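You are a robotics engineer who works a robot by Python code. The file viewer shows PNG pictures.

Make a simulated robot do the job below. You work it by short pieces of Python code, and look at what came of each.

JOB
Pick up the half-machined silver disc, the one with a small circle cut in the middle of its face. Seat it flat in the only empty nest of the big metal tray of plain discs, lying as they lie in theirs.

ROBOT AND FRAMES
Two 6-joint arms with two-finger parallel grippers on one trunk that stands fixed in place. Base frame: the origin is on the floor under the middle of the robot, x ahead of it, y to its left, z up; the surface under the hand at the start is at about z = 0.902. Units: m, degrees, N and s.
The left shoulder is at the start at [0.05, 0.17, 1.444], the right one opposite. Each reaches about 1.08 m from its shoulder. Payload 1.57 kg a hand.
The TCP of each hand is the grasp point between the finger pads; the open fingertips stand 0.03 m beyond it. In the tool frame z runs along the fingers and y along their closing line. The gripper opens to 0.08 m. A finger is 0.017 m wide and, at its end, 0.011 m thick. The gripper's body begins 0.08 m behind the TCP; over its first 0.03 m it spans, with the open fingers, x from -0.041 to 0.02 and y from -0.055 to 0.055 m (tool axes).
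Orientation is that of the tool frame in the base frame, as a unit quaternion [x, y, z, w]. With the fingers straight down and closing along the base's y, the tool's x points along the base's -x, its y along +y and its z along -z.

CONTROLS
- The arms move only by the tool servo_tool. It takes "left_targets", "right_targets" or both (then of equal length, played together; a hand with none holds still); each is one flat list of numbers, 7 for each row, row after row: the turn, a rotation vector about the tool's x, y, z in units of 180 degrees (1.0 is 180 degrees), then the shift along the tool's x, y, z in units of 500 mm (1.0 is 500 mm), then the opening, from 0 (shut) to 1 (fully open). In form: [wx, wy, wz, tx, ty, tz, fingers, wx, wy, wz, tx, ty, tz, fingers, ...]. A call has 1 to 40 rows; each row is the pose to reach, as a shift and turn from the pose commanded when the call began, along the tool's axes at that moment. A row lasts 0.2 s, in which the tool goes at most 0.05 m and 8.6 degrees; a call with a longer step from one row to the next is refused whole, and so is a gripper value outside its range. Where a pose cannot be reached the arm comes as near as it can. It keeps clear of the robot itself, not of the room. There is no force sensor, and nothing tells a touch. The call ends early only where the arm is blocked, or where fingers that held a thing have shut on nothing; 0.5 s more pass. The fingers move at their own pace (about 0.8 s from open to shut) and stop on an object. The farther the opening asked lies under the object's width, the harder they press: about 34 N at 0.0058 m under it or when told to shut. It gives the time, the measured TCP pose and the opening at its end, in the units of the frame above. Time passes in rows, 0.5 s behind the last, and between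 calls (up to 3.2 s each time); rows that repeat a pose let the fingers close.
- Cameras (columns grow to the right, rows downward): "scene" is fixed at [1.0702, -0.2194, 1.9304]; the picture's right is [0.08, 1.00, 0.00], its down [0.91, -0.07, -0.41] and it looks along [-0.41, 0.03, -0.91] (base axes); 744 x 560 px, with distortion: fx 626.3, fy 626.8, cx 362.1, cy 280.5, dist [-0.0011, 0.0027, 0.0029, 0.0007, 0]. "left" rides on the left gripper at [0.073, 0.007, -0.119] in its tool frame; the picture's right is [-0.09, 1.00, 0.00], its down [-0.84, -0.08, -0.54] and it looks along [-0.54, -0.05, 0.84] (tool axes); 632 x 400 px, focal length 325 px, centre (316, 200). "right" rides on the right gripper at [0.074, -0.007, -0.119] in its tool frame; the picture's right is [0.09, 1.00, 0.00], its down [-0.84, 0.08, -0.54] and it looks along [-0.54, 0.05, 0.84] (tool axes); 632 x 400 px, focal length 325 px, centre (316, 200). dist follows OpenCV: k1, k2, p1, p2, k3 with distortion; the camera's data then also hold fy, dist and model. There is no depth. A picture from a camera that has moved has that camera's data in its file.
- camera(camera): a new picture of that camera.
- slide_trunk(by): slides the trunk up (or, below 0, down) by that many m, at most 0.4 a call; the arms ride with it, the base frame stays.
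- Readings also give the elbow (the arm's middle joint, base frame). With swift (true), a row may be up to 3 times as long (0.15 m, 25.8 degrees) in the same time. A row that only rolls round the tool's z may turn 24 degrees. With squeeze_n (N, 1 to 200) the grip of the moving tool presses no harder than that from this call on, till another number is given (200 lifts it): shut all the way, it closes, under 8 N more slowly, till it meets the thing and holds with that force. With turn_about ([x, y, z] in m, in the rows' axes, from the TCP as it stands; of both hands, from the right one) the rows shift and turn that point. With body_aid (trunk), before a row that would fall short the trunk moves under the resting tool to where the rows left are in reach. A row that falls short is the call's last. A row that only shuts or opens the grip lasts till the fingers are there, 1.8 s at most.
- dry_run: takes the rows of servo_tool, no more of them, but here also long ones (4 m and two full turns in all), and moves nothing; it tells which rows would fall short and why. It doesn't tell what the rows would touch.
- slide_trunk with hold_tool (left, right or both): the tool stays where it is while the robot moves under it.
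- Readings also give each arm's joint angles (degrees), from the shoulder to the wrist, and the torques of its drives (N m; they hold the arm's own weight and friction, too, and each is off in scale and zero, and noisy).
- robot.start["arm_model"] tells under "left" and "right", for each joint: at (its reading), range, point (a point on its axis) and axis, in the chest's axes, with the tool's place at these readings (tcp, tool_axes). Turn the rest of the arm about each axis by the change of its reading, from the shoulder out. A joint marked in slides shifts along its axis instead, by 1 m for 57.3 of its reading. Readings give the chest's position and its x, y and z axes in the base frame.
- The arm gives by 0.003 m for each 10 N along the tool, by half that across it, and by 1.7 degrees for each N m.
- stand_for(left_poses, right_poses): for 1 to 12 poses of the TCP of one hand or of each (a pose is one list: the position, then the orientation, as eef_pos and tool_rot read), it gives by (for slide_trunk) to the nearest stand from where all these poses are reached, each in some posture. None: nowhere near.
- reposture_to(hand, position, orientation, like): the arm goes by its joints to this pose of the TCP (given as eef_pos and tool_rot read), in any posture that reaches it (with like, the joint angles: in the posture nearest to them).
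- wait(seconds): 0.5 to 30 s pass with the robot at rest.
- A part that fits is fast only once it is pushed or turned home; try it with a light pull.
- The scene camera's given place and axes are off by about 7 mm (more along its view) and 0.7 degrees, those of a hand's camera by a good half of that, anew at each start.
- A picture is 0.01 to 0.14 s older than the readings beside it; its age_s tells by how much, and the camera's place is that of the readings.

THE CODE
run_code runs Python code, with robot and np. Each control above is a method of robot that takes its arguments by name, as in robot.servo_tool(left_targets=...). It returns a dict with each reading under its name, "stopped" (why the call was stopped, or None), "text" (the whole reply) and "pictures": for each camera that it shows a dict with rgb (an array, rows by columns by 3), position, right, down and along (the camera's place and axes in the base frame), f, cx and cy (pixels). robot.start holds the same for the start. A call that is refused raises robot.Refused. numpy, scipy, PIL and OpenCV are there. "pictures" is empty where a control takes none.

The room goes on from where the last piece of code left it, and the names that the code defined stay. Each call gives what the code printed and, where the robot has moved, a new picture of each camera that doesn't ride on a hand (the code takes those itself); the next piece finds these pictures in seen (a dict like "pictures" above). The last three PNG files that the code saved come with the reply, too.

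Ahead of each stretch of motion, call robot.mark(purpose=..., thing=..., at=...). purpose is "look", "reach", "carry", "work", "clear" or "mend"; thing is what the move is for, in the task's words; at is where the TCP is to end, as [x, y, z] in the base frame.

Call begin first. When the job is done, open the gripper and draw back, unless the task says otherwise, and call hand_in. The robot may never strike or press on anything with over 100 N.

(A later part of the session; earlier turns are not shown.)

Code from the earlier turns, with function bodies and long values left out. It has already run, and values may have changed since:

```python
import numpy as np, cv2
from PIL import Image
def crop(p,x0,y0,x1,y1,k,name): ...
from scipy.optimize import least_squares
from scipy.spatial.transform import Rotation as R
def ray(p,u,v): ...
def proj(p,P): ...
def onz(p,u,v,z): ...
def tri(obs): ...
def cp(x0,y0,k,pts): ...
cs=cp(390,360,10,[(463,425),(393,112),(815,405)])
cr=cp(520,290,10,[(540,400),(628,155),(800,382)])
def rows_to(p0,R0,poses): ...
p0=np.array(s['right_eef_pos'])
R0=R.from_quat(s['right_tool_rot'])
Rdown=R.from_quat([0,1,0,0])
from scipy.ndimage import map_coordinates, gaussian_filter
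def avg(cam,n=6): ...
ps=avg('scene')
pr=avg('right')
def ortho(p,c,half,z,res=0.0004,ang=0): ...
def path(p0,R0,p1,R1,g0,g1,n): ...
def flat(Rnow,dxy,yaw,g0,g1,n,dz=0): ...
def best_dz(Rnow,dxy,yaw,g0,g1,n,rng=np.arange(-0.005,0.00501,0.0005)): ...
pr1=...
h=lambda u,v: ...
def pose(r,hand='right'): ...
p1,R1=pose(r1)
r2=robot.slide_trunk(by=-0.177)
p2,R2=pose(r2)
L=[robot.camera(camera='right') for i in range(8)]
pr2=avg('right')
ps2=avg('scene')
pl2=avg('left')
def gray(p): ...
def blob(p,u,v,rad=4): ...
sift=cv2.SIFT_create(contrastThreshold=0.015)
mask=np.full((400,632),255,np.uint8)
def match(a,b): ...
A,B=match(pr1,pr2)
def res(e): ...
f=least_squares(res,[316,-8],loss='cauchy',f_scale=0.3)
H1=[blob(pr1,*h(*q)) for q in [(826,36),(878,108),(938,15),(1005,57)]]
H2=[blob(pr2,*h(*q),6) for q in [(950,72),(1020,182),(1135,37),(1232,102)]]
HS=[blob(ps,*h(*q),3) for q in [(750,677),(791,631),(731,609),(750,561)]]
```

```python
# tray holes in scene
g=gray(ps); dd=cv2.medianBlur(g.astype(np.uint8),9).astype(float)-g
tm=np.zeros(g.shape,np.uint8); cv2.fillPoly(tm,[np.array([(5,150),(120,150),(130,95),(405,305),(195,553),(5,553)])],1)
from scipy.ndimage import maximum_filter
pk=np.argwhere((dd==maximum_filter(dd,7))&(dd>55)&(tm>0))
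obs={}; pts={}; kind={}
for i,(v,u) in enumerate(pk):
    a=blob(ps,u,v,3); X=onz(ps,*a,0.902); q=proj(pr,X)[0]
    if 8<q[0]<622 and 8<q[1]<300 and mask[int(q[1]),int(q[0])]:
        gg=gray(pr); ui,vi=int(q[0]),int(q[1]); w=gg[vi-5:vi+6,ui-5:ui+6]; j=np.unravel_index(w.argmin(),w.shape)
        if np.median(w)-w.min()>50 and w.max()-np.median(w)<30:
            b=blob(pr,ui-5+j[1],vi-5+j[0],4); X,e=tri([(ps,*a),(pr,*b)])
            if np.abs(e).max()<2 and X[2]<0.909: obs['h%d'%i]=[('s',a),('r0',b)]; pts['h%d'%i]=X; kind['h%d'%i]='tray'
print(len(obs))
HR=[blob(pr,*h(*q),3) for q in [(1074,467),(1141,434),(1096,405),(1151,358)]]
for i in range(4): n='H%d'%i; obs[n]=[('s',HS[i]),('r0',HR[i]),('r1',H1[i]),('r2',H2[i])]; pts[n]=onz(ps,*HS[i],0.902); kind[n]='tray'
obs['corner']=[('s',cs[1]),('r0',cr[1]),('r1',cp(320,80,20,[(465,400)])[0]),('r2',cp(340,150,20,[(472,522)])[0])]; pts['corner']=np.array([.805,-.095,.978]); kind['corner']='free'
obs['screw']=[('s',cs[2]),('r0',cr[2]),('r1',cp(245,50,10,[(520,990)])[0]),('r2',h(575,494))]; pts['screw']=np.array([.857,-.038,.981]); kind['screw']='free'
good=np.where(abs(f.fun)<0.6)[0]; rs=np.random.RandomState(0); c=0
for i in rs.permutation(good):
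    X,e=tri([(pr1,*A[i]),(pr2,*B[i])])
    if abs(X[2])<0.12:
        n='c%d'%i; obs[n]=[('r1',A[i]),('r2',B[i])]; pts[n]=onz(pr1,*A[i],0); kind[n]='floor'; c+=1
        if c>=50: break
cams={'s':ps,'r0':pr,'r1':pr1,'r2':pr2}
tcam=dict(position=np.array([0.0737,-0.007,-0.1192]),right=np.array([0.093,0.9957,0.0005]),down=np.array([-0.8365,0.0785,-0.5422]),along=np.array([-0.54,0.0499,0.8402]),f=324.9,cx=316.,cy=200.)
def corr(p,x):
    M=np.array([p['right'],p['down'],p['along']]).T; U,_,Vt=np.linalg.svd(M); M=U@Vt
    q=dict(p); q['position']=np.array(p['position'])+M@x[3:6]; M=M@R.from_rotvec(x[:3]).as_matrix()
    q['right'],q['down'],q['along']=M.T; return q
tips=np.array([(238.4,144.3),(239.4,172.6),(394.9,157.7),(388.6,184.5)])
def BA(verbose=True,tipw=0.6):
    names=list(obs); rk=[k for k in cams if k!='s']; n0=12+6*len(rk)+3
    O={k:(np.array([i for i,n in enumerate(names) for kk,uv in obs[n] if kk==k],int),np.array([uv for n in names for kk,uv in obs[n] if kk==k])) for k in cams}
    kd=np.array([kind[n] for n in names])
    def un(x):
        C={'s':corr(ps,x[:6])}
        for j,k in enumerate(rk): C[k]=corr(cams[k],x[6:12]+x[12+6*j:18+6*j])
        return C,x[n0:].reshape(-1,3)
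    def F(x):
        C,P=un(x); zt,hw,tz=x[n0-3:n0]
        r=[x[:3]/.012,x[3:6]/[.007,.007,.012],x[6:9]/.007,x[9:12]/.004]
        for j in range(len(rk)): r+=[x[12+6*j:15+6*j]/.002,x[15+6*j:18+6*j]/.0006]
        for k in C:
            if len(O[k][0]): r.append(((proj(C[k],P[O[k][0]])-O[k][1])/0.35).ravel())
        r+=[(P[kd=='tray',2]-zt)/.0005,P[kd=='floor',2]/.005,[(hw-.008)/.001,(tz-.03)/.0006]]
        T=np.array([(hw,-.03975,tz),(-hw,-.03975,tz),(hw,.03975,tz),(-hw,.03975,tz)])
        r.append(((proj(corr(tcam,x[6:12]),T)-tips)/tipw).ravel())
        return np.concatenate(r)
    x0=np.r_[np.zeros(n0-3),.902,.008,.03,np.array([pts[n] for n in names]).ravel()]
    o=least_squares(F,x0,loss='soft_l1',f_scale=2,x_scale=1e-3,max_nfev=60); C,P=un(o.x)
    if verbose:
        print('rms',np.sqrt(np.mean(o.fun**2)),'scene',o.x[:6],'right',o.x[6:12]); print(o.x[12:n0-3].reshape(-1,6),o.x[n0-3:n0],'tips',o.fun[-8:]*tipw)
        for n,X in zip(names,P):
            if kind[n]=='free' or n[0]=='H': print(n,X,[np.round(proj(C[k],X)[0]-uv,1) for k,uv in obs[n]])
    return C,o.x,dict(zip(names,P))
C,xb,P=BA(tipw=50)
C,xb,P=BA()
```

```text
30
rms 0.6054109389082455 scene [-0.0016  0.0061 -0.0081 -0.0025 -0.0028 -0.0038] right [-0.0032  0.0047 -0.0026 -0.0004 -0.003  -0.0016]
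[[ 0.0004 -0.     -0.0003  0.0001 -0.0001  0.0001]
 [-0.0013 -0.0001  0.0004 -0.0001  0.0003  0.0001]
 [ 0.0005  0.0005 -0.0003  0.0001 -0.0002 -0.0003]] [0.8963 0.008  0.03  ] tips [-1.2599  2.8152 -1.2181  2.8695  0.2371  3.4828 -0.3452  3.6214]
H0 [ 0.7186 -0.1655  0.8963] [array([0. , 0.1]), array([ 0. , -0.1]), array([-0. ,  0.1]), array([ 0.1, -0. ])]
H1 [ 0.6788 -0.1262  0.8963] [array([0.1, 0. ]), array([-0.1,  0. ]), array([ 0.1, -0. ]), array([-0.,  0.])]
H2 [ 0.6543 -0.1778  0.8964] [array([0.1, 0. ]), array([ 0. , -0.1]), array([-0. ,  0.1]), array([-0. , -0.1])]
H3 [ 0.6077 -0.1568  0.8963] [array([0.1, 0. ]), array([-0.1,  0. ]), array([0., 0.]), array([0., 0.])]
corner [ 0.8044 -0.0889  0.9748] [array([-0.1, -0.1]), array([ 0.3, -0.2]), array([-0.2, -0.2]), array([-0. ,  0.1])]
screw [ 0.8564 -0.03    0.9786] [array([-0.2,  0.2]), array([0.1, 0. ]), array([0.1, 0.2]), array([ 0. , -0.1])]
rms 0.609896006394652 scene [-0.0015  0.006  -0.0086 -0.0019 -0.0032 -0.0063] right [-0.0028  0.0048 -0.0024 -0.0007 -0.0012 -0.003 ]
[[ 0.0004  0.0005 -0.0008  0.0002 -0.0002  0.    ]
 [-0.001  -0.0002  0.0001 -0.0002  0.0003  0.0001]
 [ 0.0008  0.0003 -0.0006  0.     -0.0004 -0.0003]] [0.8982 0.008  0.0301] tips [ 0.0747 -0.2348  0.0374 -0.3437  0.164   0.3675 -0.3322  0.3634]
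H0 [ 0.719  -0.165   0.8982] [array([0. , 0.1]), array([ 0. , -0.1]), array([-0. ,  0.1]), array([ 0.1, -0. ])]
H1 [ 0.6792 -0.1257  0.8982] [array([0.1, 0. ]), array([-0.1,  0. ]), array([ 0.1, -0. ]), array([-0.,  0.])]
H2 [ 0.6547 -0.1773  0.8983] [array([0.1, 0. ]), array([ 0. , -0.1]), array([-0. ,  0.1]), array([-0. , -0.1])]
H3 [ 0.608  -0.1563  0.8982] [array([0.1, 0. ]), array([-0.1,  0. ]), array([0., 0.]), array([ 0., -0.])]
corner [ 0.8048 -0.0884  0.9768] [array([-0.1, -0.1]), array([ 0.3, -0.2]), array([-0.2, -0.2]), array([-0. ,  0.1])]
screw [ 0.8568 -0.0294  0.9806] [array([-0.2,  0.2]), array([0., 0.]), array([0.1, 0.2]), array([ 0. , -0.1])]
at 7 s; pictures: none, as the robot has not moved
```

```python
def withimg(c,p): q=dict(c); q['rgb']=p['rgb']; q['rgbf']=p['rgbf']; return q
def circ(c,r,z,th): return np.stack([c[0]+r*np.cos(th),c[1]+r*np.sin(th),np.full(len(th),z)],1)
def edges(p,c,r,z,w=0.003,sign=-1,n=90,thr=3,usemask=True,angs=None):
    g=gaussian_filter(gray(p),0.5); out=[]
    for t in (np.linspace(0,2*np.pi,n,endpoint=False) if angs is None else np.radians(angs)):
        rr=np.linspace(r-w,r+w,61); uv=proj(p,np.stack([c[0]+rr*np.cos(t),c[1]+rr*np.sin(t),np.full(61,z)],1))
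        if uv.min()<1 or uv[:,0].max()>g.shape[1]-2 or uv[:,1].max()>g.shape[0]-2: continue
        if usemask and g.shape==mask.shape and not mask[uv[:,1].astype(int),uv[:,0].astype(int)].all(): continue
        v=map_coordinates(g,[uv[:,1],uv[:,0]],order=3); d=np.gradient(v)/np.linalg.norm(uv[1]-uv[0]); d=abs(d) if sign==0 else d*sign
        j=d.argmax()
        if d[j]>thr and 0<j<60: out.append(uv[j])
    return np.array(out)
def onzs(p,E,z):
    D=np.array([ray(p,*e)[1] for e in E]); o=np.array(p['position']); return o+D*((z-o[2])/D[:,2])[:,None]
def fitc(views,c,r,z,fixz=False,fixr=False):
    Ds=[(np.array(p['position']),np.array([ray(p,*e)[1] for e in E])) for p,E in views]
    def F(x):
        zz=z if fixz else x[3]; rr=r if fixr else x[2]
        return np.concatenate([np.linalg.norm((o+D*((zz-o[2])/D[:,2])[:,None])[:,:2]-x[:2],axis=1)-rr for o,D in Ds])*1000
    o=least_squares(F,[c[0],c[1],r,z],loss='cauchy',f_scale=0.25,x_scale=1e-3); return o.x,round(float(np.median(abs(o.fun))),3)
def overlay(p,box,k,curves,name):
    a=np.array(crop(p,*box,k,name))
    for Pw,col in curves:
        uv=(proj(p,Pw)-box[:2]+.5)*k
        for q in uv: cv2.circle(a,(int(q[0]),int(q[1])),2,col,-1)
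    Image.fromarray(a).save(name)
c2=C['r2']; cS2=withimg(C['s'],ps2)
E=np.array(cp(100,50,7,[(97,480),(130,320),(250,200),(450,153),(650,185),(850,310),(970,480),(1015,680),(110,600),(170,730),(250,825)]))
x,e=fitc([(c2,E)],(0.912,-0.12),0.037,0.988,fixz=True); print(x,e)
E2=edges(c2,x[:2],x[2],x[3],0.001); x,e=fitc([(c2,E2)],x[:2],x[2],0.988,fixz=True); print(x,e,len(E2))
ES=edges(cS2,x[:2],x[2],x[3],0.003); print(fitc([(cS2,ES)],x[:2],x[2],0.988,fixz=True))
xd,e=fitc([(c2,E2),(cS2,ES)],x[:2],x[2],0.988); print('joint',xd,e)
# first place
E0=edges(C['s'],(0.856,-0.085),0.037,0.988,0.004); Er=edges(C['r0'],(0.856,-0.085),0.037,0.988,0.004,usemask=False)
print('first',fitc([(C['s'],E0),(C['r0'],Er)],(0.856,-0.085),0.037,0.988))
Eb=np.array(cp(100,50,7,[(450,92),(560,95),(680,125),(780,178),(870,250),(940,325),(990,395)]))
for rr in (0.037,0.0375,0.038):
    print(rr,least_squares(lambda z:np.linalg.norm(onzs(c2,Eb,z[0])[:,:2]-xd[:2],axis=1)-rr,[0.977],x_scale=1e-3,gtol=1e-14).x)
th=np.linspace(0,2*np.pi,120)
overlay(c2,(100,50,270,200),7,[(circ(xd,xd[2],xd[3],th),(255,0,0)),(circ(xd,xd[2],0.9768,th),(0,255,0))],'a.png')
# tray discs
eu=np.array([0.7071,-0.7071]); ev=np.array([0.7071,0.7071]); TD={}
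for i in (-2,-1,0,1):
  for j in (-1,0,1):
    if (i,j)==(0,0): continue
    c=np.array([0.728,-0.555])+0.148*(i*eu+j*ev); x=np.r_[c,0.0375,0.909]
    for w in (0.007,0.002):
        V=[(C[k],edges(C[k],x[:2],x[2],x[3],w)) for k in('s','r0')]; V=[v for v in V if len(v[1])>15]
        x,e=fitc(V,x[:2],x[2],0.909,fixz=len(V)<2)
    TD[i,j]=x; print(i,j,x,e,[len(v[1]) for v in V],x[:2]-0.148*(i*eu+j*ev))
```

```text
[ 0.9155 -0.1178  0.0371  0.988 ] 0.089
[ 0.9155 -0.1176  0.0369  0.988 ] 0.046 54
(array([ 0.9144, -0.1181,  0.0381,  0.988 ]), 0.19)
joint [ 0.9144 -0.1175  0.0373  0.9893] 0.37
first (array([ 0.8575, -0.0848,  0.0369,  0.989 ]), 0.275)
0.037 [0.9737]
0.0375 [0.9753]
0.038 [0.9769]
-2 -1 [ 0.4134 -0.4494  0.0381  0.9096] 0.177 [79, 57] [ 0.7274 -0.554 ]
-2 0 [ 0.5166 -0.3433  0.0378  0.9106] 0.155 [90, 90] [ 0.7259 -0.5526]
-2 1 [ 0.6226 -0.239   0.0377  0.9107] 0.224 [90, 90] [ 0.7273 -0.5529]
-1 -1 [ 0.5188 -0.5561  0.0377  0.9099] 0.162 [90, 90] [ 0.7281 -0.5561]
-1 0 [ 0.6238 -0.449   0.0377  0.9102] 0.161 [90, 39] [ 0.7284 -0.5537]
-1 1 [ 0.7258 -0.345   0.0376  0.909 ] 0.155 [90] [ 0.7258 -0.5543]
0 -1 [ 0.6241 -0.6591  0.0378  0.9103] 0.181 [89, 49] [ 0.7288 -0.5544]
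0 1 [ 0.8336 -0.4483  0.0376  0.9106] 0.231 [90, 89] [ 0.729  -0.5529]
1 -1 [ 0.7303 -0.7674  0.0377  0.909 ] 0.158 [70] [ 0.7303 -0.5581]
1 0 [ 0.8349 -0.6617  0.0377  0.9104] 0.23 [90, 90] [ 0.7303 -0.5571]
1 1 [ 0.939  -0.5547  0.0376  0.9099] 0.208 [87, 45] [ 0.7297 -0.5547]
at 7 s; pictures: a.png
```

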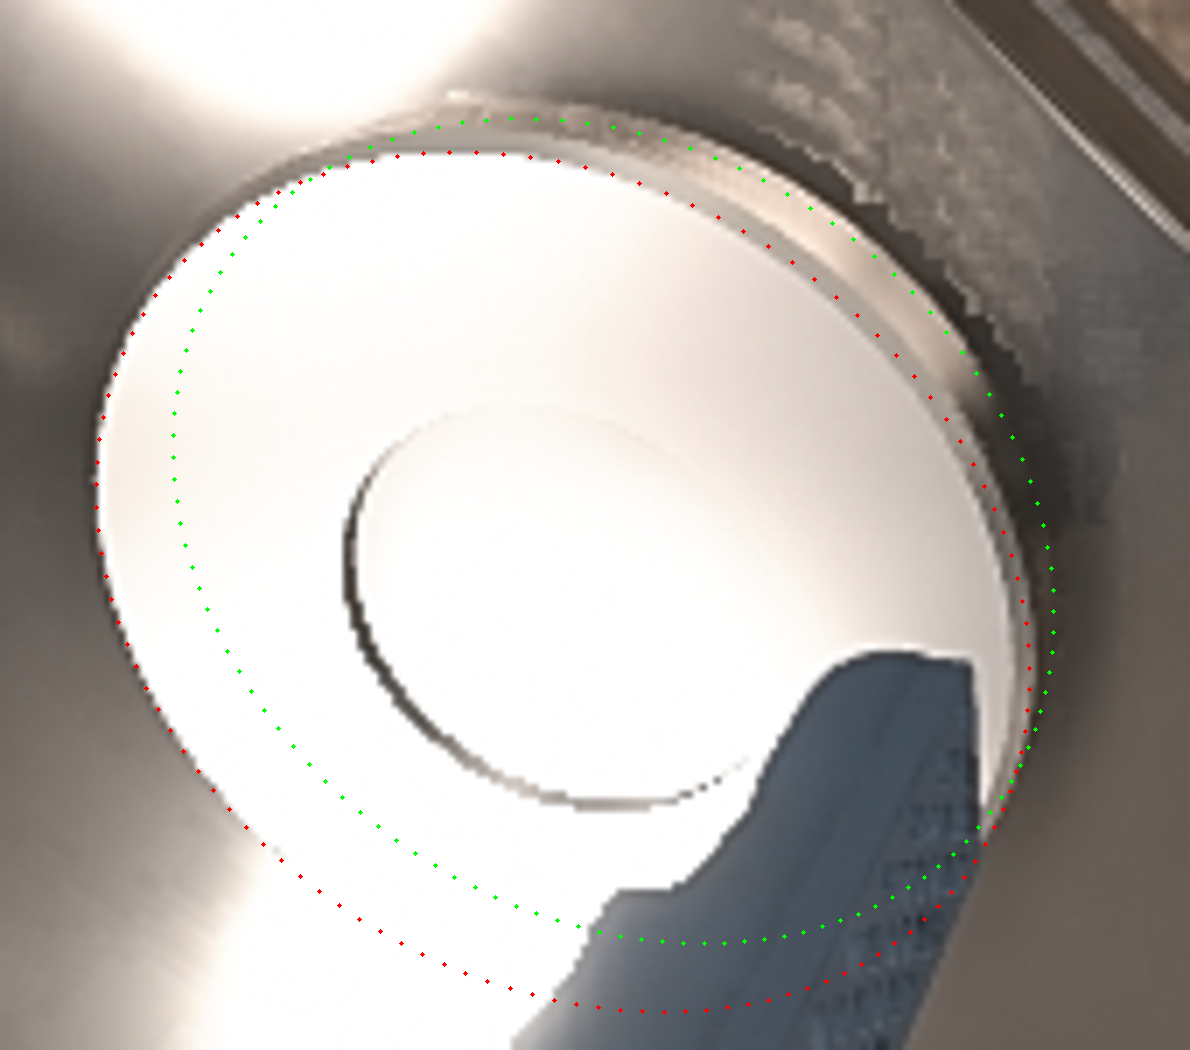

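```python
print('bolt',tri([(C['s'],425,491.5),(C['r1'],*h(288,156))]))
print('flange',tri([(C['s'],430,491.5),(C['r1'],*h(300,168))]))
print('lever top',tri([(C['s'],393.4,529.7),(C['r1'],*h(8,35))]))
print('hub',tri([(C['s'],402,519.5),(C['r1'],*h(185,64))]))
tc=corr(tcam,xb[6:12])
def toolpose(c):
    Mw=np.array([c['right'],c['down'],c['along']]).T; Mt=np.array([tc['right'],tc['down'],tc['along']]).T
    Rr=R.from_matrix(Mw@Mt.T); return c['position']-Rr.apply(tc['position']),Rr
pt,Rt=toolpose(c2); print(pt,p2,(Rt*Rdown.inv()).as_euler('zyx',degrees=True),(R2*Rdown.inv()).as_euler('zyx',degrees=True))
xd,e=fitc([(c2,E2)],xd[:2],xd[2],0.9895,fixz=True); print(xd,e)
tip=pt+Rt.apply([0,0,0.03]); dxy=xd[:2]-tip[:2]; print(tip,dxy)
dz=best_dz(Rt,dxy,-30,1,1,7,np.arange(-0.003,0.00301,0.00025)); print(dz)
```

```text
bolt (array([ 0.99  , -0.1217,  1.0388]), [array([-0.1,  0. ]), array([0.1, 0.2])])
flange (array([ 0.9899, -0.1142,  1.0307]), [array([-0.3,  0.1]), array([0.2, 0.6])])
lever top (array([ 1.0375, -0.1724,  1.1036]), [array([ 0.3, -0. ]), array([-0.3, -0.7])])
hub (array([ 1.0233, -0.1571,  1.0384]), [array([-0.6,  0.1]), array([0.3, 1. ])])
[ 0.8368 -0.115   1.0453] [ 0.8367 -0.116   1.0451] [85.4037  0.2557 -0.1412] [85.3803  0.3304 -0.1489]
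[ 0.9148 -0.1183  0.0366  0.9895] 0.045
[ 0.8367 -0.115   1.0153] [ 0.0782 -0.0032]
ok dz [-0.0015 -0.0012 -0.001  -0.0007 -0.0005 -0.0002  0.      0.0003  0.0005
  0.0008  0.001   0.0013  0.0015  0.0018  0.002   0.0023  0.0025  0.0028
  0.003 ]
0.0007500000000000033
at 7 s; pictures: scene
```

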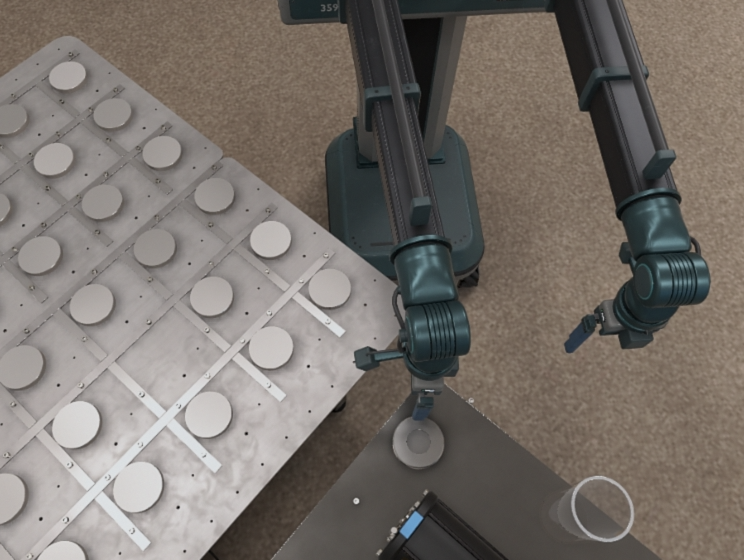

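```python
robot.mark(purpose='reach',thing='half-machined silver disc',at=[0.915,-0.118,1.010])
r3=robot.servo_tool(right_targets=flat(Rt,dxy,-30,1,1,7,0.001)); print(r3['text'])
avg('right',4)
pr3=avg('right'); ps3=avg('scene')
c3=corr(pr3,xb[6:12]); pt,Rt=toolpose(c3); print(pt,(Rt*Rdown.inv()).as_euler('zyx',degrees=True))
x=xd.copy()
for w in (0.004,0.001):
    E3=edges(c3,x[:2],x[2],x[3],w,sign=0); x,e=fitc([(c3,E3)],x[:2],x[2],0.9895,fixz=True); print(x,e,len(E3))
Image.fromarray(pr3['rgb']).resize((1264,800),Image.LANCZOS).save('a.png')
overlay(c3,(210,60,430,230),6,[(circ(x,x[2],x[3],th),(255,0,0))],'b.png')
```

```text
clock: 9.0
left_eef_pos: [0.7939, 0.17, 1.045]
left_tool_rot: [-0.001, 1.0, 0.0, -0.001]
left_width: 0.08
left_joint angles: [0.0, 0.0, 10.4, 9.2, -0.1, -89.9, 0.1]
left_joint torques: [-0.09, 0.06, 0.26, -0.26, 0.0, -0.02, 0.01]
left_elbow: [0.6891, 0.169, 1.2661]
right_eef_pos: [0.9147, -0.1201, 1.0438]
right_tool_rot: [-0.465, 0.886, -0.001, -0.001]
right_width: 0.0795
right_joint angles: [-3.4, 0.0, 13.3, 13.3, -0.3, -89.9, -52.0]
right_joint torques: [-0.47, 0.03, 0.35, 0.39, -0.03, 0.08, -0.03]
right_elbow: [0.8113, -0.1238, 1.2675]
right joints allow a turn about the tool's z of: [220.0, -120.0]
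trunk travel left (down, up): [-0.772, 0.198]
chest position: [0.0025, -0.0011, 1.2654]
chest axes: [[1.0, 0.0, -0.0019], [0.0, 1.0, -0.0001], [0.0019, 0.0001, 1.0]]
[ 0.9142 -0.119   1.0449] [55.3346  0.0353 -0.1796]
[ 0.9153 -0.1193  0.0374  0.9895] 0.229 84
[ 0.9153 -0.1192  0.0374  0.9895] 0.121 78
at 9 s; pictures: scene, a.png, b.png
```

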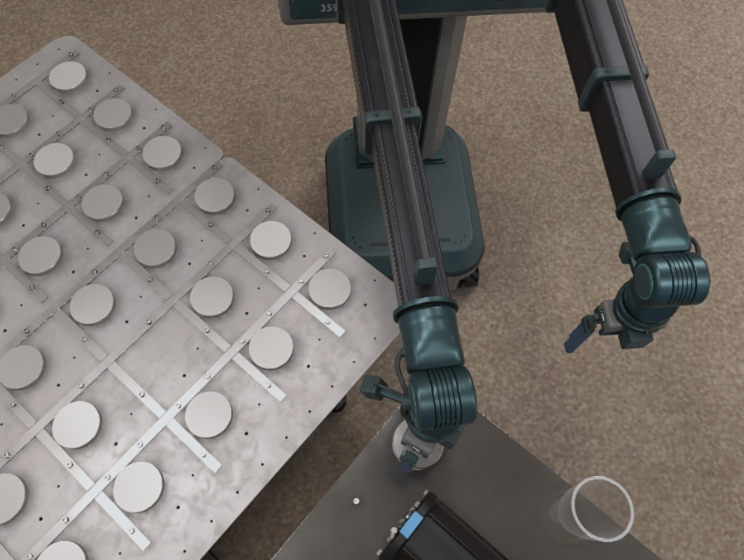

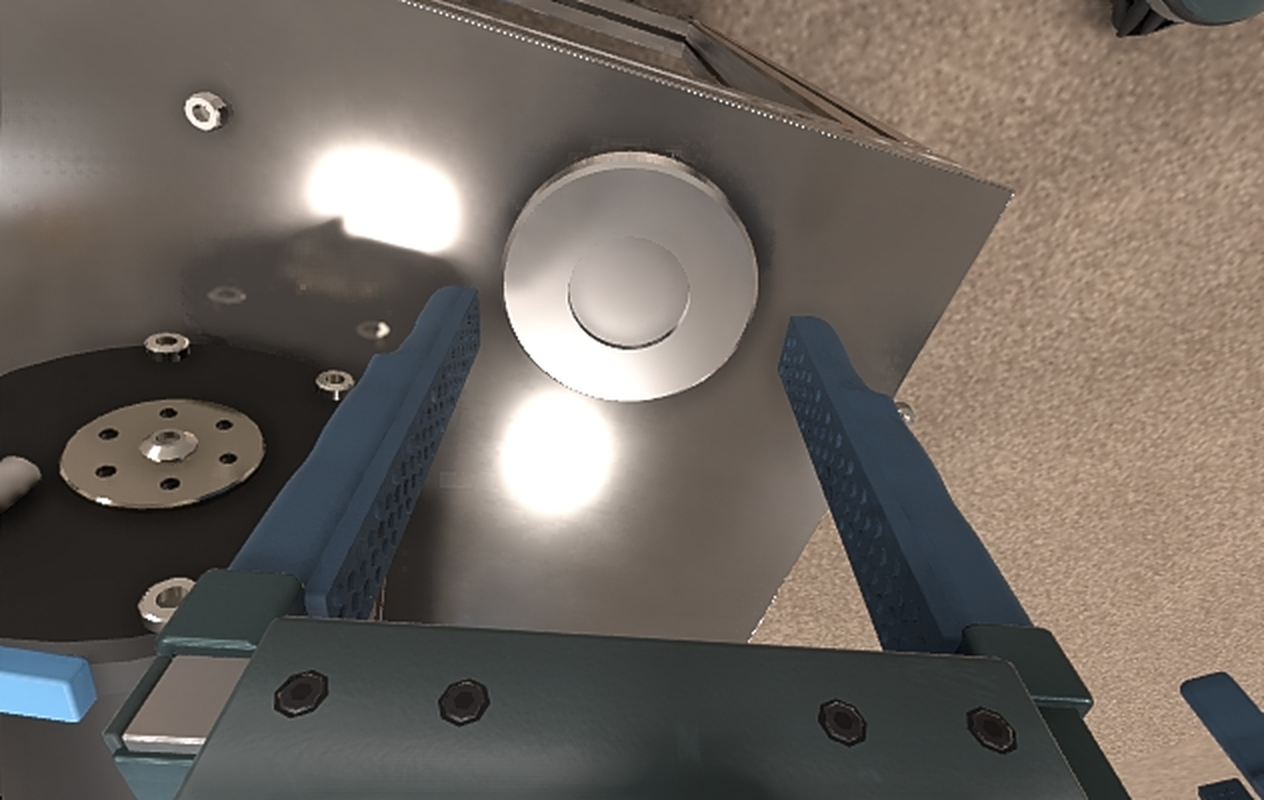

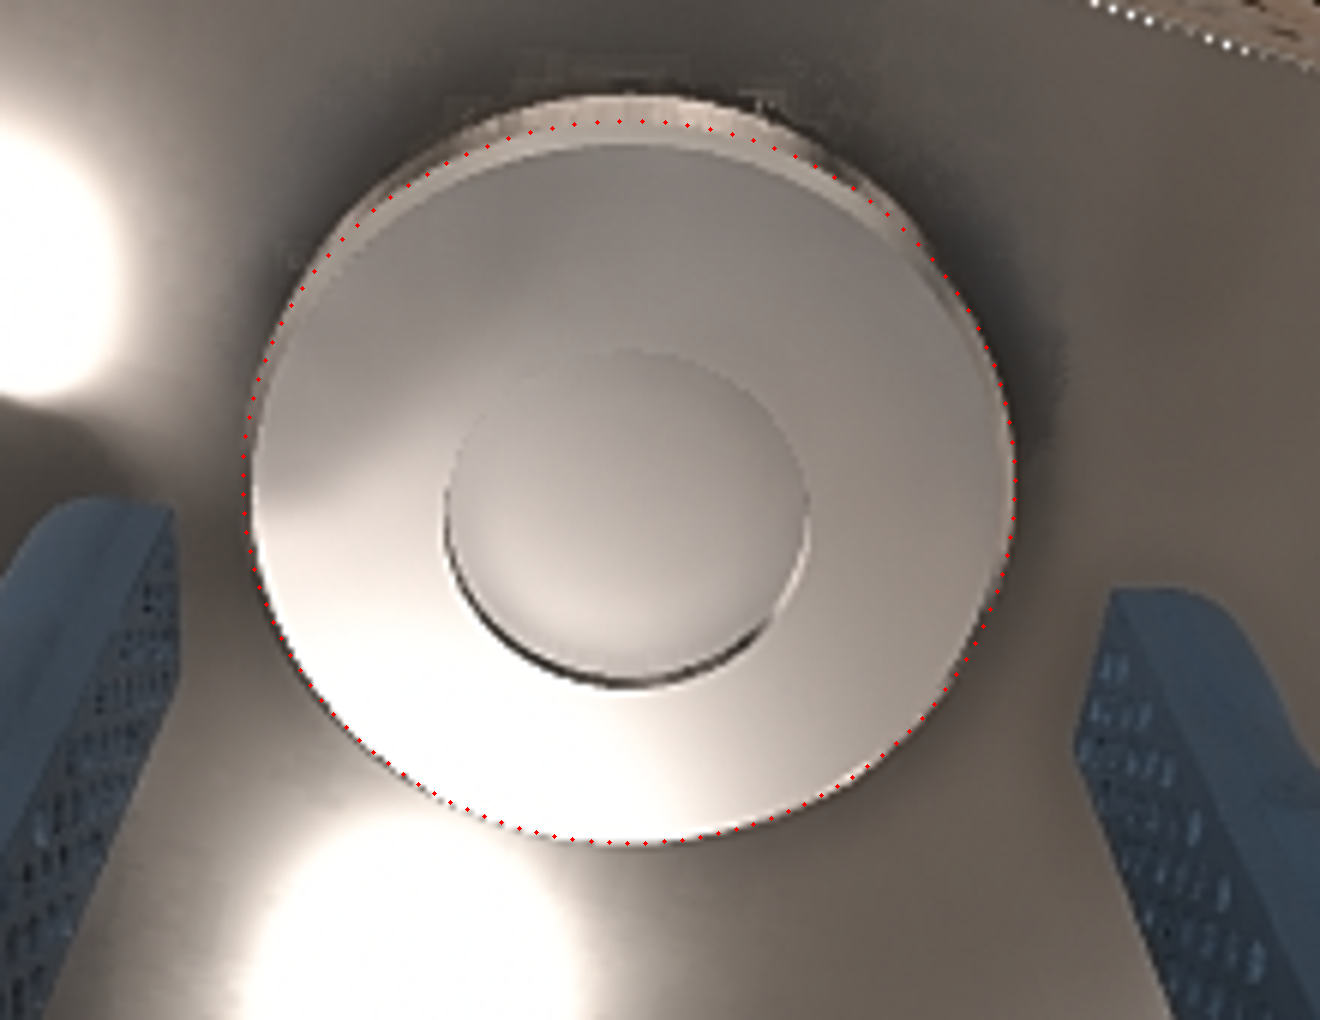

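```python
crop(pr3,485,75,525,115,20,'a.png')
cams['r3']=pr3
obs['corner'].append(('r3',h(1016,193)))
obs['bolt2']=[('s',(340+146/9-.5,470+279/9-.5)),('r3',h(204,112))]; pts['bolt2']=np.array([.99,-.22,.985]); kind['bolt2']='free'
C,xb,P=BA(); tc=corr(tcam,xb[6:12]); c3=C['r3']; pt,Rt=toolpose(c3); print(pt,(Rt*Rdown.inv()).as_euler('zyx',degrees=True))
Etop=np.array(cp(210,60,6,[(630,143),(500,165),(380,235),(290,345),(252,490),(285,640),(420,787),(630,844),(830,785),(960,655),(1002,480),(950,310),(800,180)]))
Ein=np.array(cp(210,60,6,[(630,349),(443,520),(810,520),(630,690),(500,643),(760,635),(480,420),(775,420)]))
for E_ in(Etop,Ein):
    x,e=fitc([(c3,E_)],xd[:2],0.03,0.9895,fixz=True); print(x,e,'offset in tool',Rt.inv().apply(np.r_[x[:2]-(pt+Rt.apply([0,0,.03]))[:2],0]))
print(fitc([(c3,Etop),(C['r2'],E2)],xd[:2],0.0366,0.9895))
```

```text
rms 0.6051494856237454 scene [-0.0016  0.006  -0.0088 -0.0016 -0.003  -0.007 ] right [-0.0031  0.0048 -0.0027 -0.0007 -0.0012 -0.003 ]
[[ 0.0005  0.0005 -0.0007  0.0002 -0.0002  0.0001]
 [-0.0014 -0.0006  0.0001 -0.0003  0.0004  0.0001]
 [ 0.0004 -0.0001 -0.0006 -0.0002 -0.0002 -0.0002]
 [ 0.0008  0.0006 -0.0003  0.0002 -0.0003 -0.0002]] [0.8978 0.008  0.0301] tips [ 0.1288 -0.244   0.0819 -0.3522  0.1639  0.4038 -0.3436  0.3973]
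H0 [ 0.7192 -0.1647  0.8979] [array([0. , 0.1]), array([ 0. , -0.1]), array([-0. ,  0.1]), array([ 0.1, -0. ])]
H1 [ 0.6794 -0.1253  0.8979] [array([0.1, 0. ]), array([-0.1,  0. ]), array([ 0.1, -0. ]), array([-0.,  0.])]
H2 [ 0.6549 -0.177   0.8979] [array([0.1, 0. ]), array([ 0. , -0.1]), array([-0. ,  0.1]), array([-0. , -0.1])]
H3 [ 0.6082 -0.156   0.8979] [array([0.1, 0. ]), array([-0.1,  0. ]), array([0., 0.]), array([ 0., -0.])]
corner [ 0.8051 -0.0879  0.9765] [array([-0.1, -0.1]), array([ 0.3, -0.2]), array([-0.3, -0.1]), array([-0.1,  0.1]), array([ 0. , -0.1])]
screw [ 0.8572 -0.0289  0.9804] [array([-0.2,  0.2]), array([0., 0.]), array([0.1, 0.2]), array([ 0. , -0.1])]
bolt2 [ 0.9905 -0.216   0.9794] [array([-0., -0.]), array([0., 0.])]
[ 0.9137 -0.1193  1.0448] [55.3686  0.0739 -0.2124]
[ 0.9154 -0.1188  0.0365  0.9895] 0.154 offset in tool [-0.0014 -0.0011 -0.    ]
[ 0.9154 -0.1191  0.0179  0.9895] 0.042 offset in tool [-0.0013 -0.0012 -0.    ]
(array([ 0.9152, -0.118 ,  0.0366,  0.9894]), 0.062)
at 9 s; pictures: a.png
```

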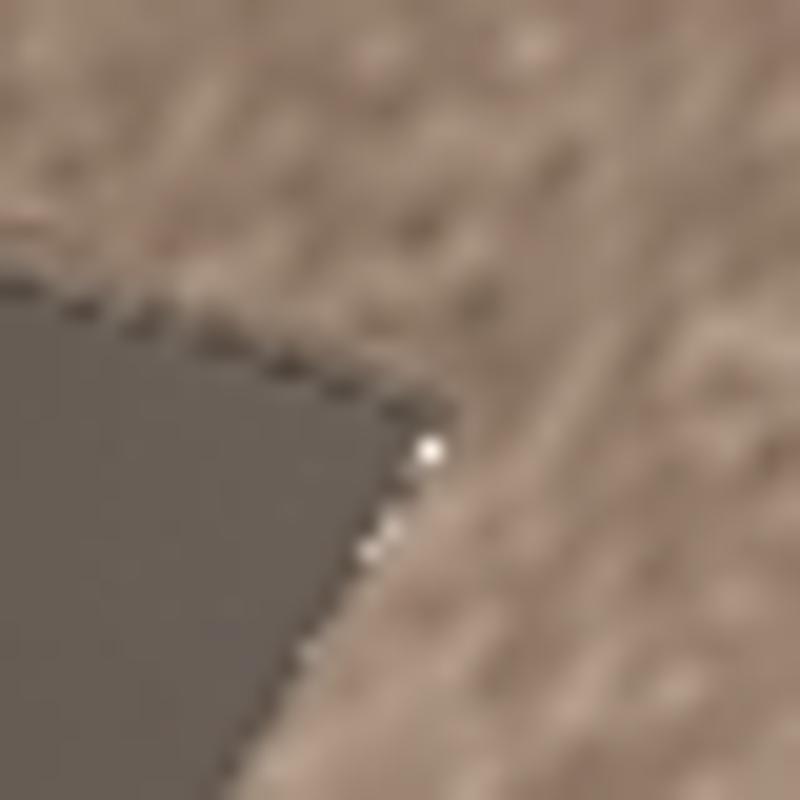

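```python
robot.mark(purpose='reach',thing='half-machined silver disc',at=[0.915,-0.119,1.010])
r4=robot.slide_trunk(by=-0.035); print(r4['text'])
avg('right',3)
pr4=avg('right')
c4=corr(pr4,xb[6:12]); pt,Rt=toolpose(c4); print(pt,(Rt*Rdown.inv()).as_euler('zyx',degrees=True))
Image.fromarray(pr4['rgb']).resize((1264,800),Image.LANCZOS).save('a.png')
c4b=withimg(c3,pr4); c4b['position']=c3['position']+[0,0,-0.035]
overlay(c4b,(210,80,430,260),6,[(circ((0.9154,-0.1188),0.0365,0.9895,th),(255,0,0))],'b.png')
```

```text
clock: 10.2
left_eef_pos: [0.793, 0.1692, 1.009]
left_tool_rot: [-0.001, 1.0, 0.0, -0.001]
left_width: 0.08
left_joint angles: [-0.1, 0.0, 10.4, 9.2, -0.1, -89.9, 0.1]
left_joint torques: [0.09, 0.06, -0.24, -0.27, -0.01, -0.02, -0.03]
left_elbow: [0.6922, 0.168, 1.2307]
right_eef_pos: [0.914, -0.1191, 1.0091]
right_tool_rot: [-0.465, 0.885, 0.0, -0.003]
right_width: 0.0794
right_joint angles: [-3.4, 0.0, 13.3, 13.3, -0.2, -90.0, -52.2]
right_joint torques: [-0.04, 0.08, -0.76, -0.85, -0.04, -0.06, 0.01]
right_elbow: [0.8142, -0.1266, 1.2306]
trunk travel left (down, up): [-0.738, 0.232]
chest position: [0.0035, 0.0002, 1.231]
chest axes: [[1.0, 0.0, -0.0019], [0.0, 1.0, -0.0001], [0.0019, 0.0001, 1.0]]
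stopped: the arm was blocked; the commanded pose is now the measured one
[ 0.915  -0.1188  1.0109] [55.5006  0.1021 -0.1452]
at 10 s; pictures: scene, a.png, b.png
```

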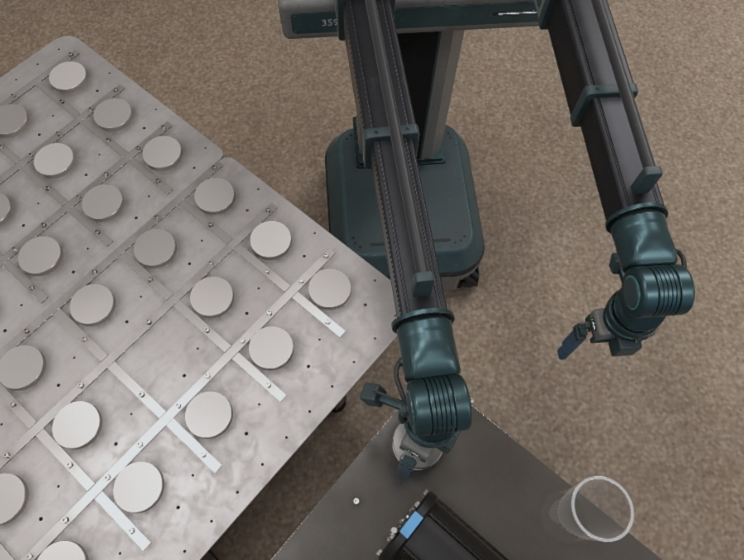

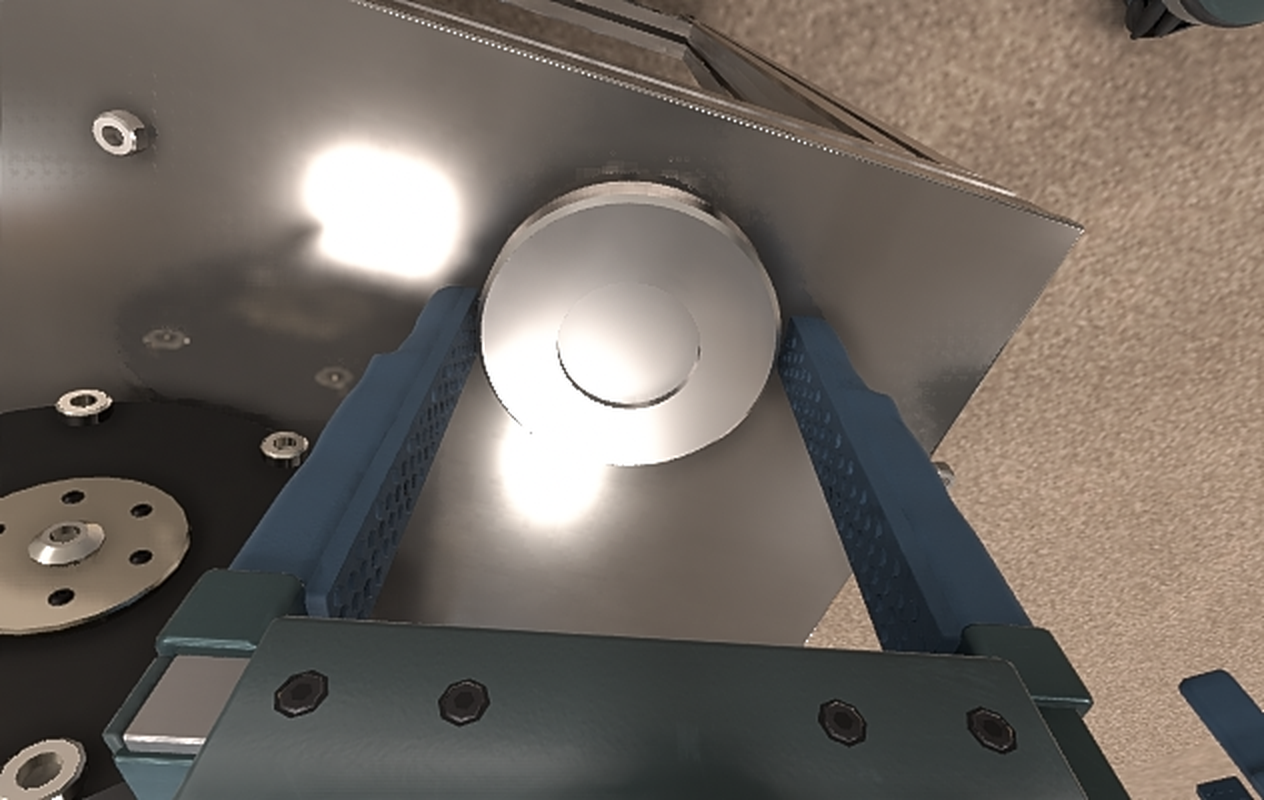

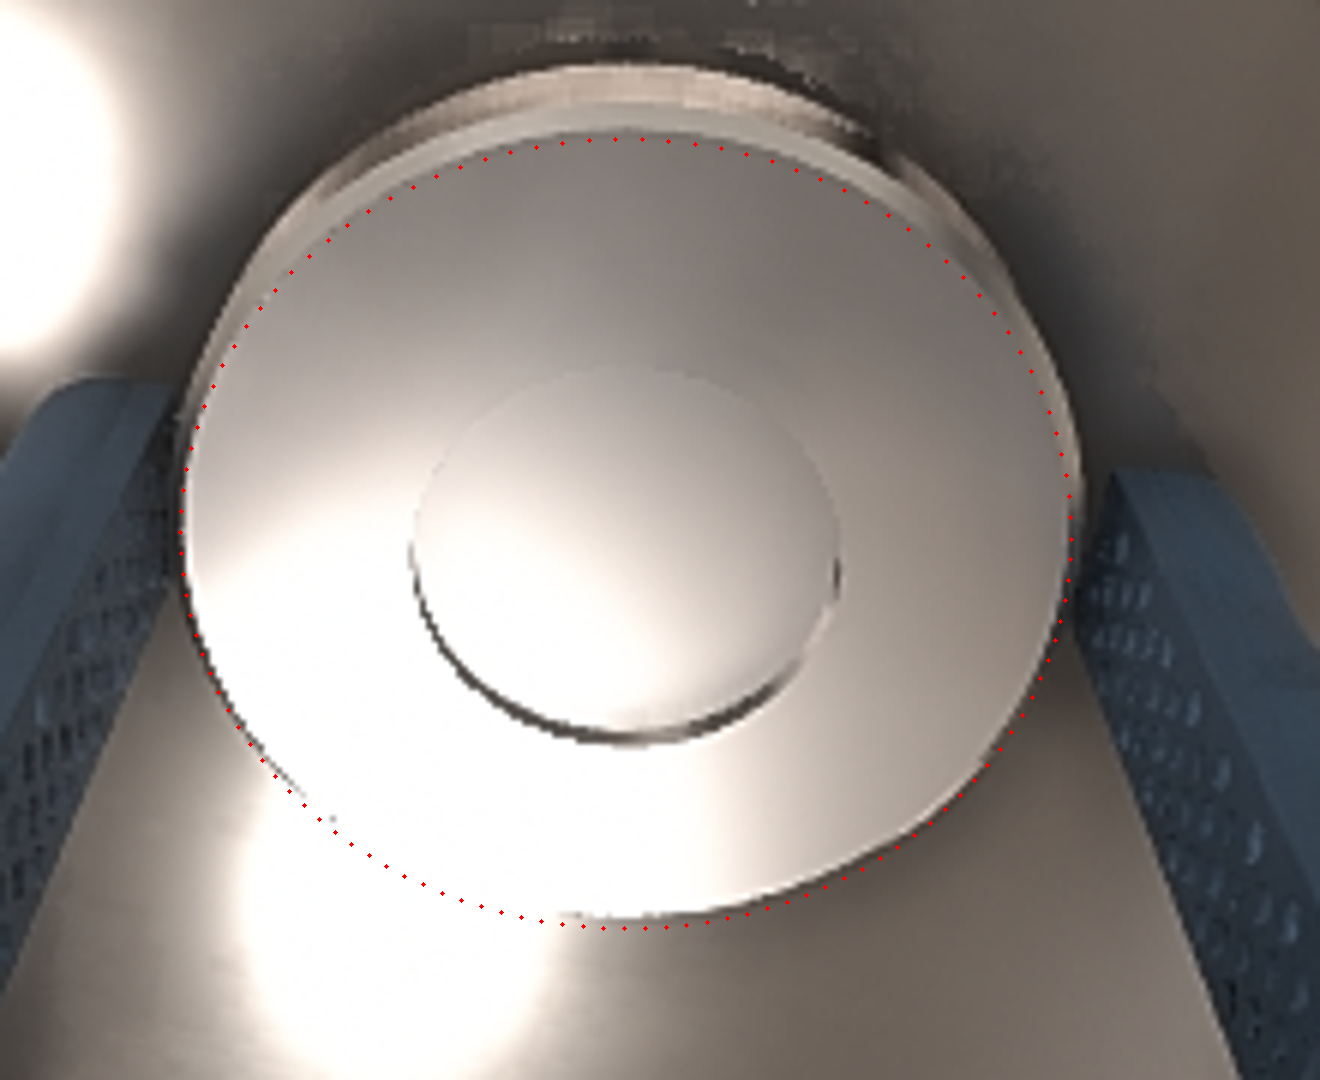

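```python
def enh(p,box,k,lo,hi,name):
    a=np.clip((p['rgbf'][box[1]:box[3],box[0]:box[2]]-lo)/(hi-lo),0,1)*255
    Image.fromarray(a.astype(np.uint8)).resize(((box[2]-box[0])*k,(box[3]-box[1])*k),Image.BICUBIC).save(name)
pr4=avg('right',12)
enh(pr4,(360,110,450,210),10,20,110,'a.png'); enh(pr4,(185,105,275,205),10,20,150,'b.png')
cams['r4']=pr4
obs['corner'].append(('r4',h(1086,229))); obs['bolt2'].append(('r4',h(114,134)))
for n,a,b in [('m1',(169,413),(73,497)),('m2',(224,425),(141,510)),('m3',(228,458),(141,557)),('m4',(170,484),(61,597))]:
    a=blob(pr3,*h(*a),7); b=blob(pr4,*h(*b),9); obs[n]=[('r3',a),('r4',b)]; pts[n]=np.array([1.02,-0.15,1.04]); kind[n]='free'
C,xb,P=BA(); tc=corr(tcam,xb[6:12])
for k in('r3','r4'):
    pt,Rt=toolpose(C[k]); print(pt,(Rt*Rdown.inv()).as_euler('zyx',degrees=True))
E4=np.array(cp(210,80,6,[(630,128),(480,152),(330,230),(225,365),(184,530),(230,705),(630,917),(830,868),(990,755),(1069,510),(1020,350),(850,182)]))
print(fitc([(C['r3'],Etop),(C['r2'],E2),(C['r4'],E4)],xd[:2],0.0366,0.9895)); print(fitc([(C['r4'],E4)],xd[:2],0.0366,0.9895,fixz=True))
Image.fromarray(avg('left')['rgb']).resize((1264,800),Image.LANCZOS).save('c.png')
```

```text
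rms 0.6028271490508429 scene [-0.0017  0.0059 -0.0086 -0.0015 -0.003  -0.0072] right [-0.0032  0.0048 -0.0028 -0.0007 -0.0012 -0.0031]
[[ 0.0006  0.0004 -0.0006  0.0002 -0.0002  0.0001]
 [-0.0014 -0.0009  0.0001 -0.0003  0.0004  0.0001]
 [ 0.0004 -0.0004 -0.0005 -0.0003 -0.0002 -0.0001]
 [ 0.0008 -0.0001 -0.0014  0.     -0.     -0.0004]
 [ 0.0001  0.0012  0.0008  0.0003 -0.0003  0.0001]] [0.8977 0.008  0.0301] tips [ 0.153  -0.2379  0.1036 -0.3449  0.1513  0.4139 -0.3579  0.4081]
H0 [ 0.7193 -0.1646  0.8977] [array([0. , 0.1]), array([-0. , -0.1]), array([-0. ,  0.1]), array([ 0.1, -0. ])]
H1 [ 0.6795 -0.1252  0.8977] [array([0.1, 0. ]), array([-0.1,  0. ]), array([ 0.1, -0. ]), array([-0.,  0.])]
H2 [ 0.655  -0.1769  0.8978] [array([0.1, 0. ]), array([ 0. , -0.1]), array([-0. ,  0.1]), array([-0. , -0.1])]
H3 [ 0.6083 -0.1559  0.8977] [array([0.1, 0. ]), array([-0.1,  0. ]), array([ 0., -0.]), array([0., 0.])]
corner [ 0.8052 -0.0878  0.9763] [array([-0.1, -0.1]), array([ 0.3, -0.3]), array([-0.3, -0.1]), array([-0.1,  0.1]), array([ 0. , -0.1]), array([ 0.1, -0. ])]
screw [ 0.8573 -0.0288  0.9803] [array([-0.2,  0.2]), array([0.1, 0.1]), array([0.1, 0.2]), array([ 0. , -0.1])]
bolt2 [ 0.9907 -0.216   0.9803] [array([-0. , -0.1]), array([-0.2, -0.1]), array([0.1, 0.1])]
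m1 [ 1.0281 -0.1644  1.0236] [array([0.1, 0.1]), array([-0.1, -0.1])]
m2 [ 1.013  -0.1541  1.0295] [array([0.4, 0.4]), array([-0.3, -0.3])]
m3 [ 1.0179 -0.1466  1.0343] [array([-0.1, -0.1]), array([0.1, 0.1])]
m4 [ 1.0228 -0.1516  1.0466] [array([-0.2, -0.1]), array([0.1, 0.1])]
[ 0.914  -0.1193  1.0451] [55.3989  0.0158 -0.2446]
[ 0.9145 -0.1188  1.0106] [55.501   0.177  -0.1084]
(array([ 0.9168, -0.1168,  0.0372,  0.9862]), 0.094)
(array([ 0.9158, -0.1188,  0.0364,  0.9895]), 0.105)
at 10 s; pictures: a.png, b.png, c.png
```

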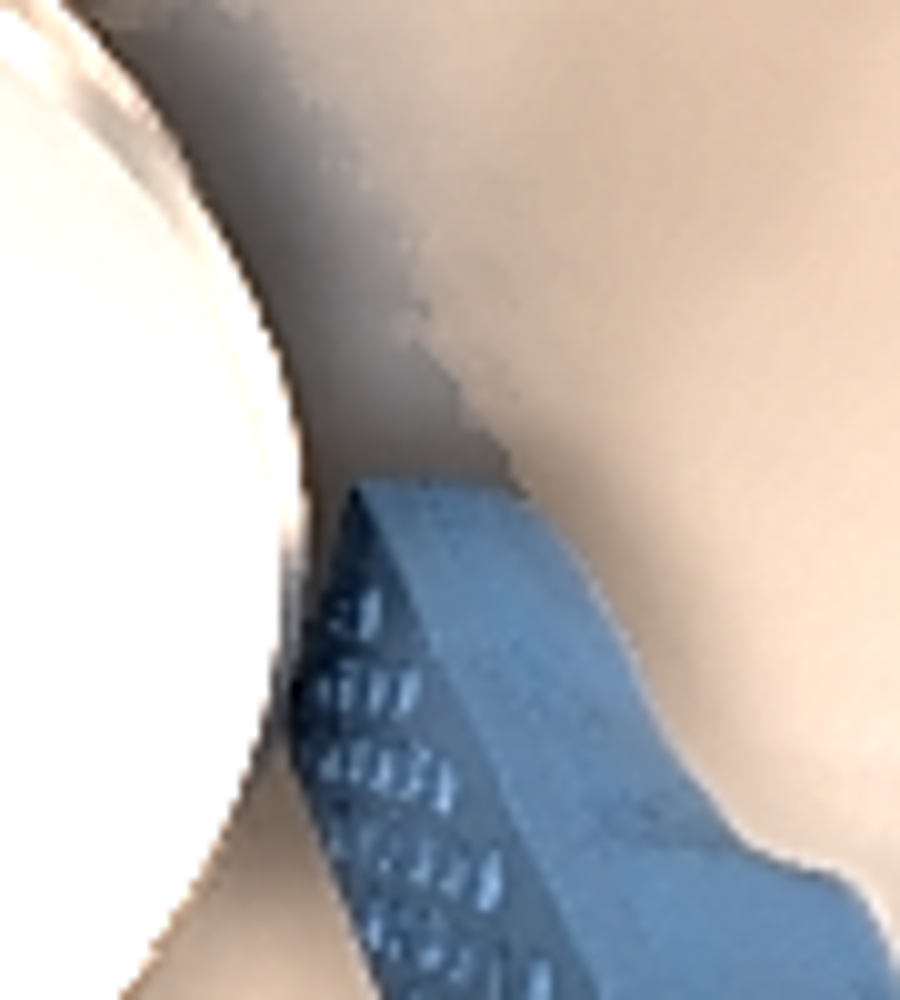

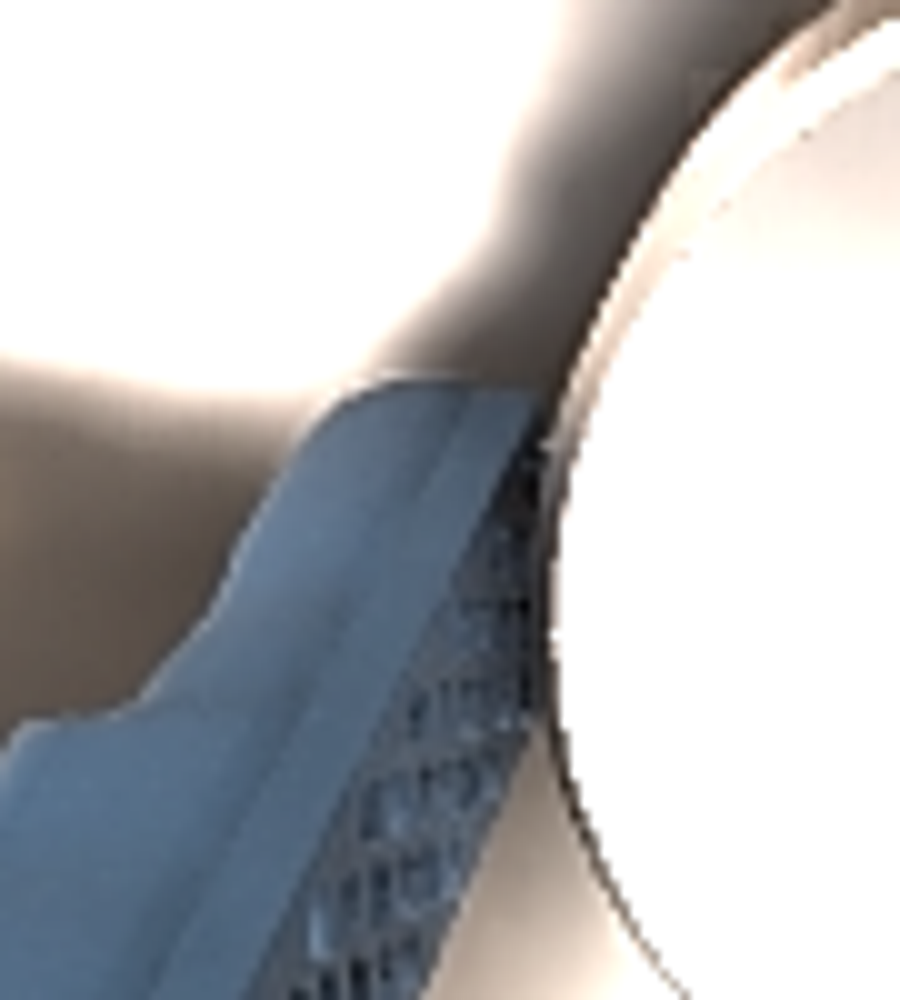

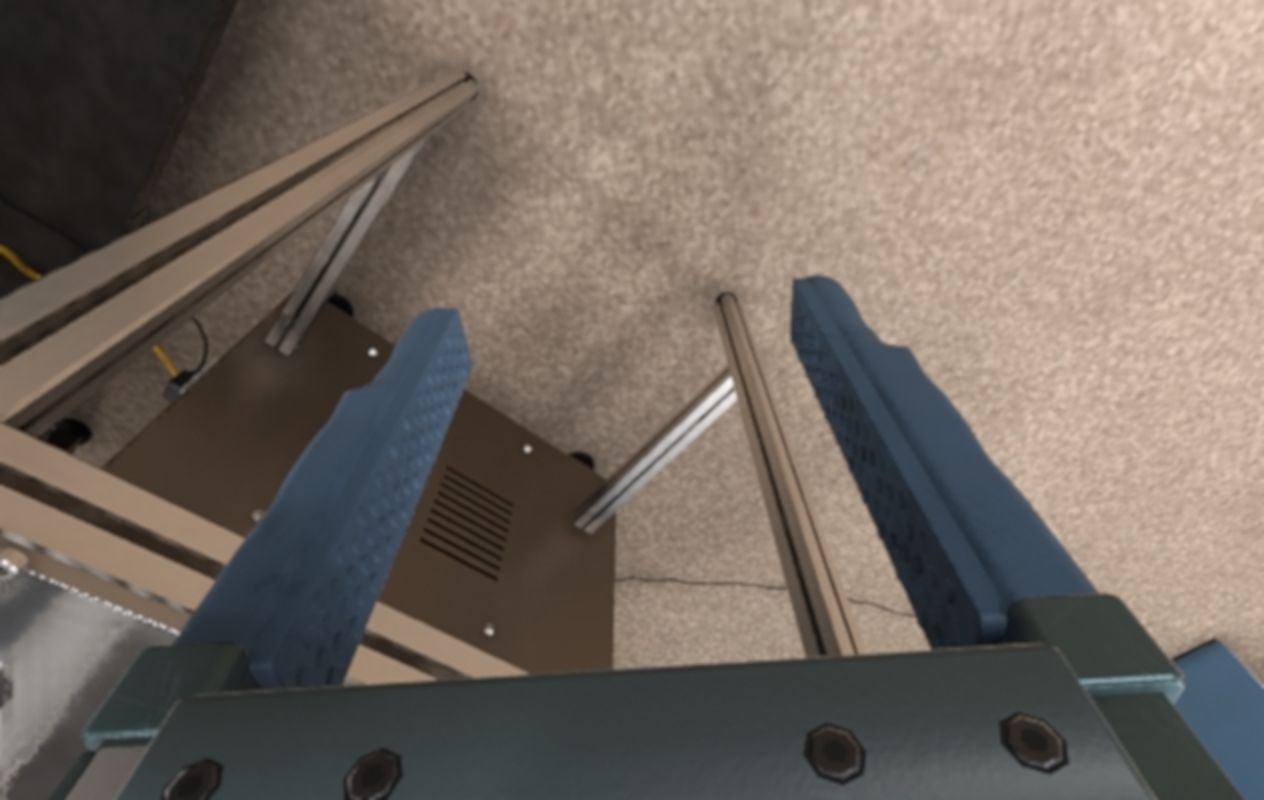

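```python
ol=cp(360,110,10,[(358,484),(440,483),(510,492),(560,535),(610,620),(660,730),(700,795),(740,840),(790,860),(845,875),(880,920),(900,965)])+[h(930,465),h(965,520),h(1000,580)]
T=[]
for q in ol:
    o,d=ray(tc,*q); T.append(o+d*(0.0082-o[0])/d[0])
T=np.array(T); print(T)
pt,Rt=toolpose(C['r4']); W=pt+Rt.apply(T)
box=(350,90,450,210);k=9
a=np.clip((pr4['rgbf'][box[1]:box[3],box[0]:box[2]]-40)/70,0,1)*255
a=np.array(Image.fromarray(a.astype(np.uint8)).resize((900,1080),Image.BICUBIC)); Image.fromarray(a).save('b.png')
for gap,col in((0,(255,0,0)),(0.002,(0,160,0)),(0.0043,(0,0,255))):
    zt=pt[2]-0.03-gap; M=W.copy(); M[:,2]=2*zt-M[:,2]; uv=((proj(C['r4'],M)-box[:2]+.5)*k).astype(np.int32); cv2.polylines(a,[uv],False,col,1,cv2.LINE_AA)
Image.fromarray(a).save('a.png')
```

```text
[[ 0.0082  0.0398  0.0299]
 [ 0.0082  0.0443  0.0309]
 [ 0.0082  0.0479  0.0306]
 [ 0.0082  0.0493  0.0259]
 [ 0.0082  0.0494  0.0168]
 [ 0.0082  0.0487  0.0062]
 [ 0.0082  0.0488  0.0005]
 [ 0.0082  0.0495 -0.0031]
 [ 0.0082  0.0513 -0.0044]
 [ 0.0082  0.0534 -0.0053]
 [ 0.0082  0.0537 -0.0087]
 [ 0.0082  0.0533 -0.0121]
 [ 0.0082  0.0529 -0.0289]
 [ 0.0082  0.0531 -0.0432]
 [ 0.0082  0.0528 -0.0558]]
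at 10 s; pictures: b.png, a.png
```

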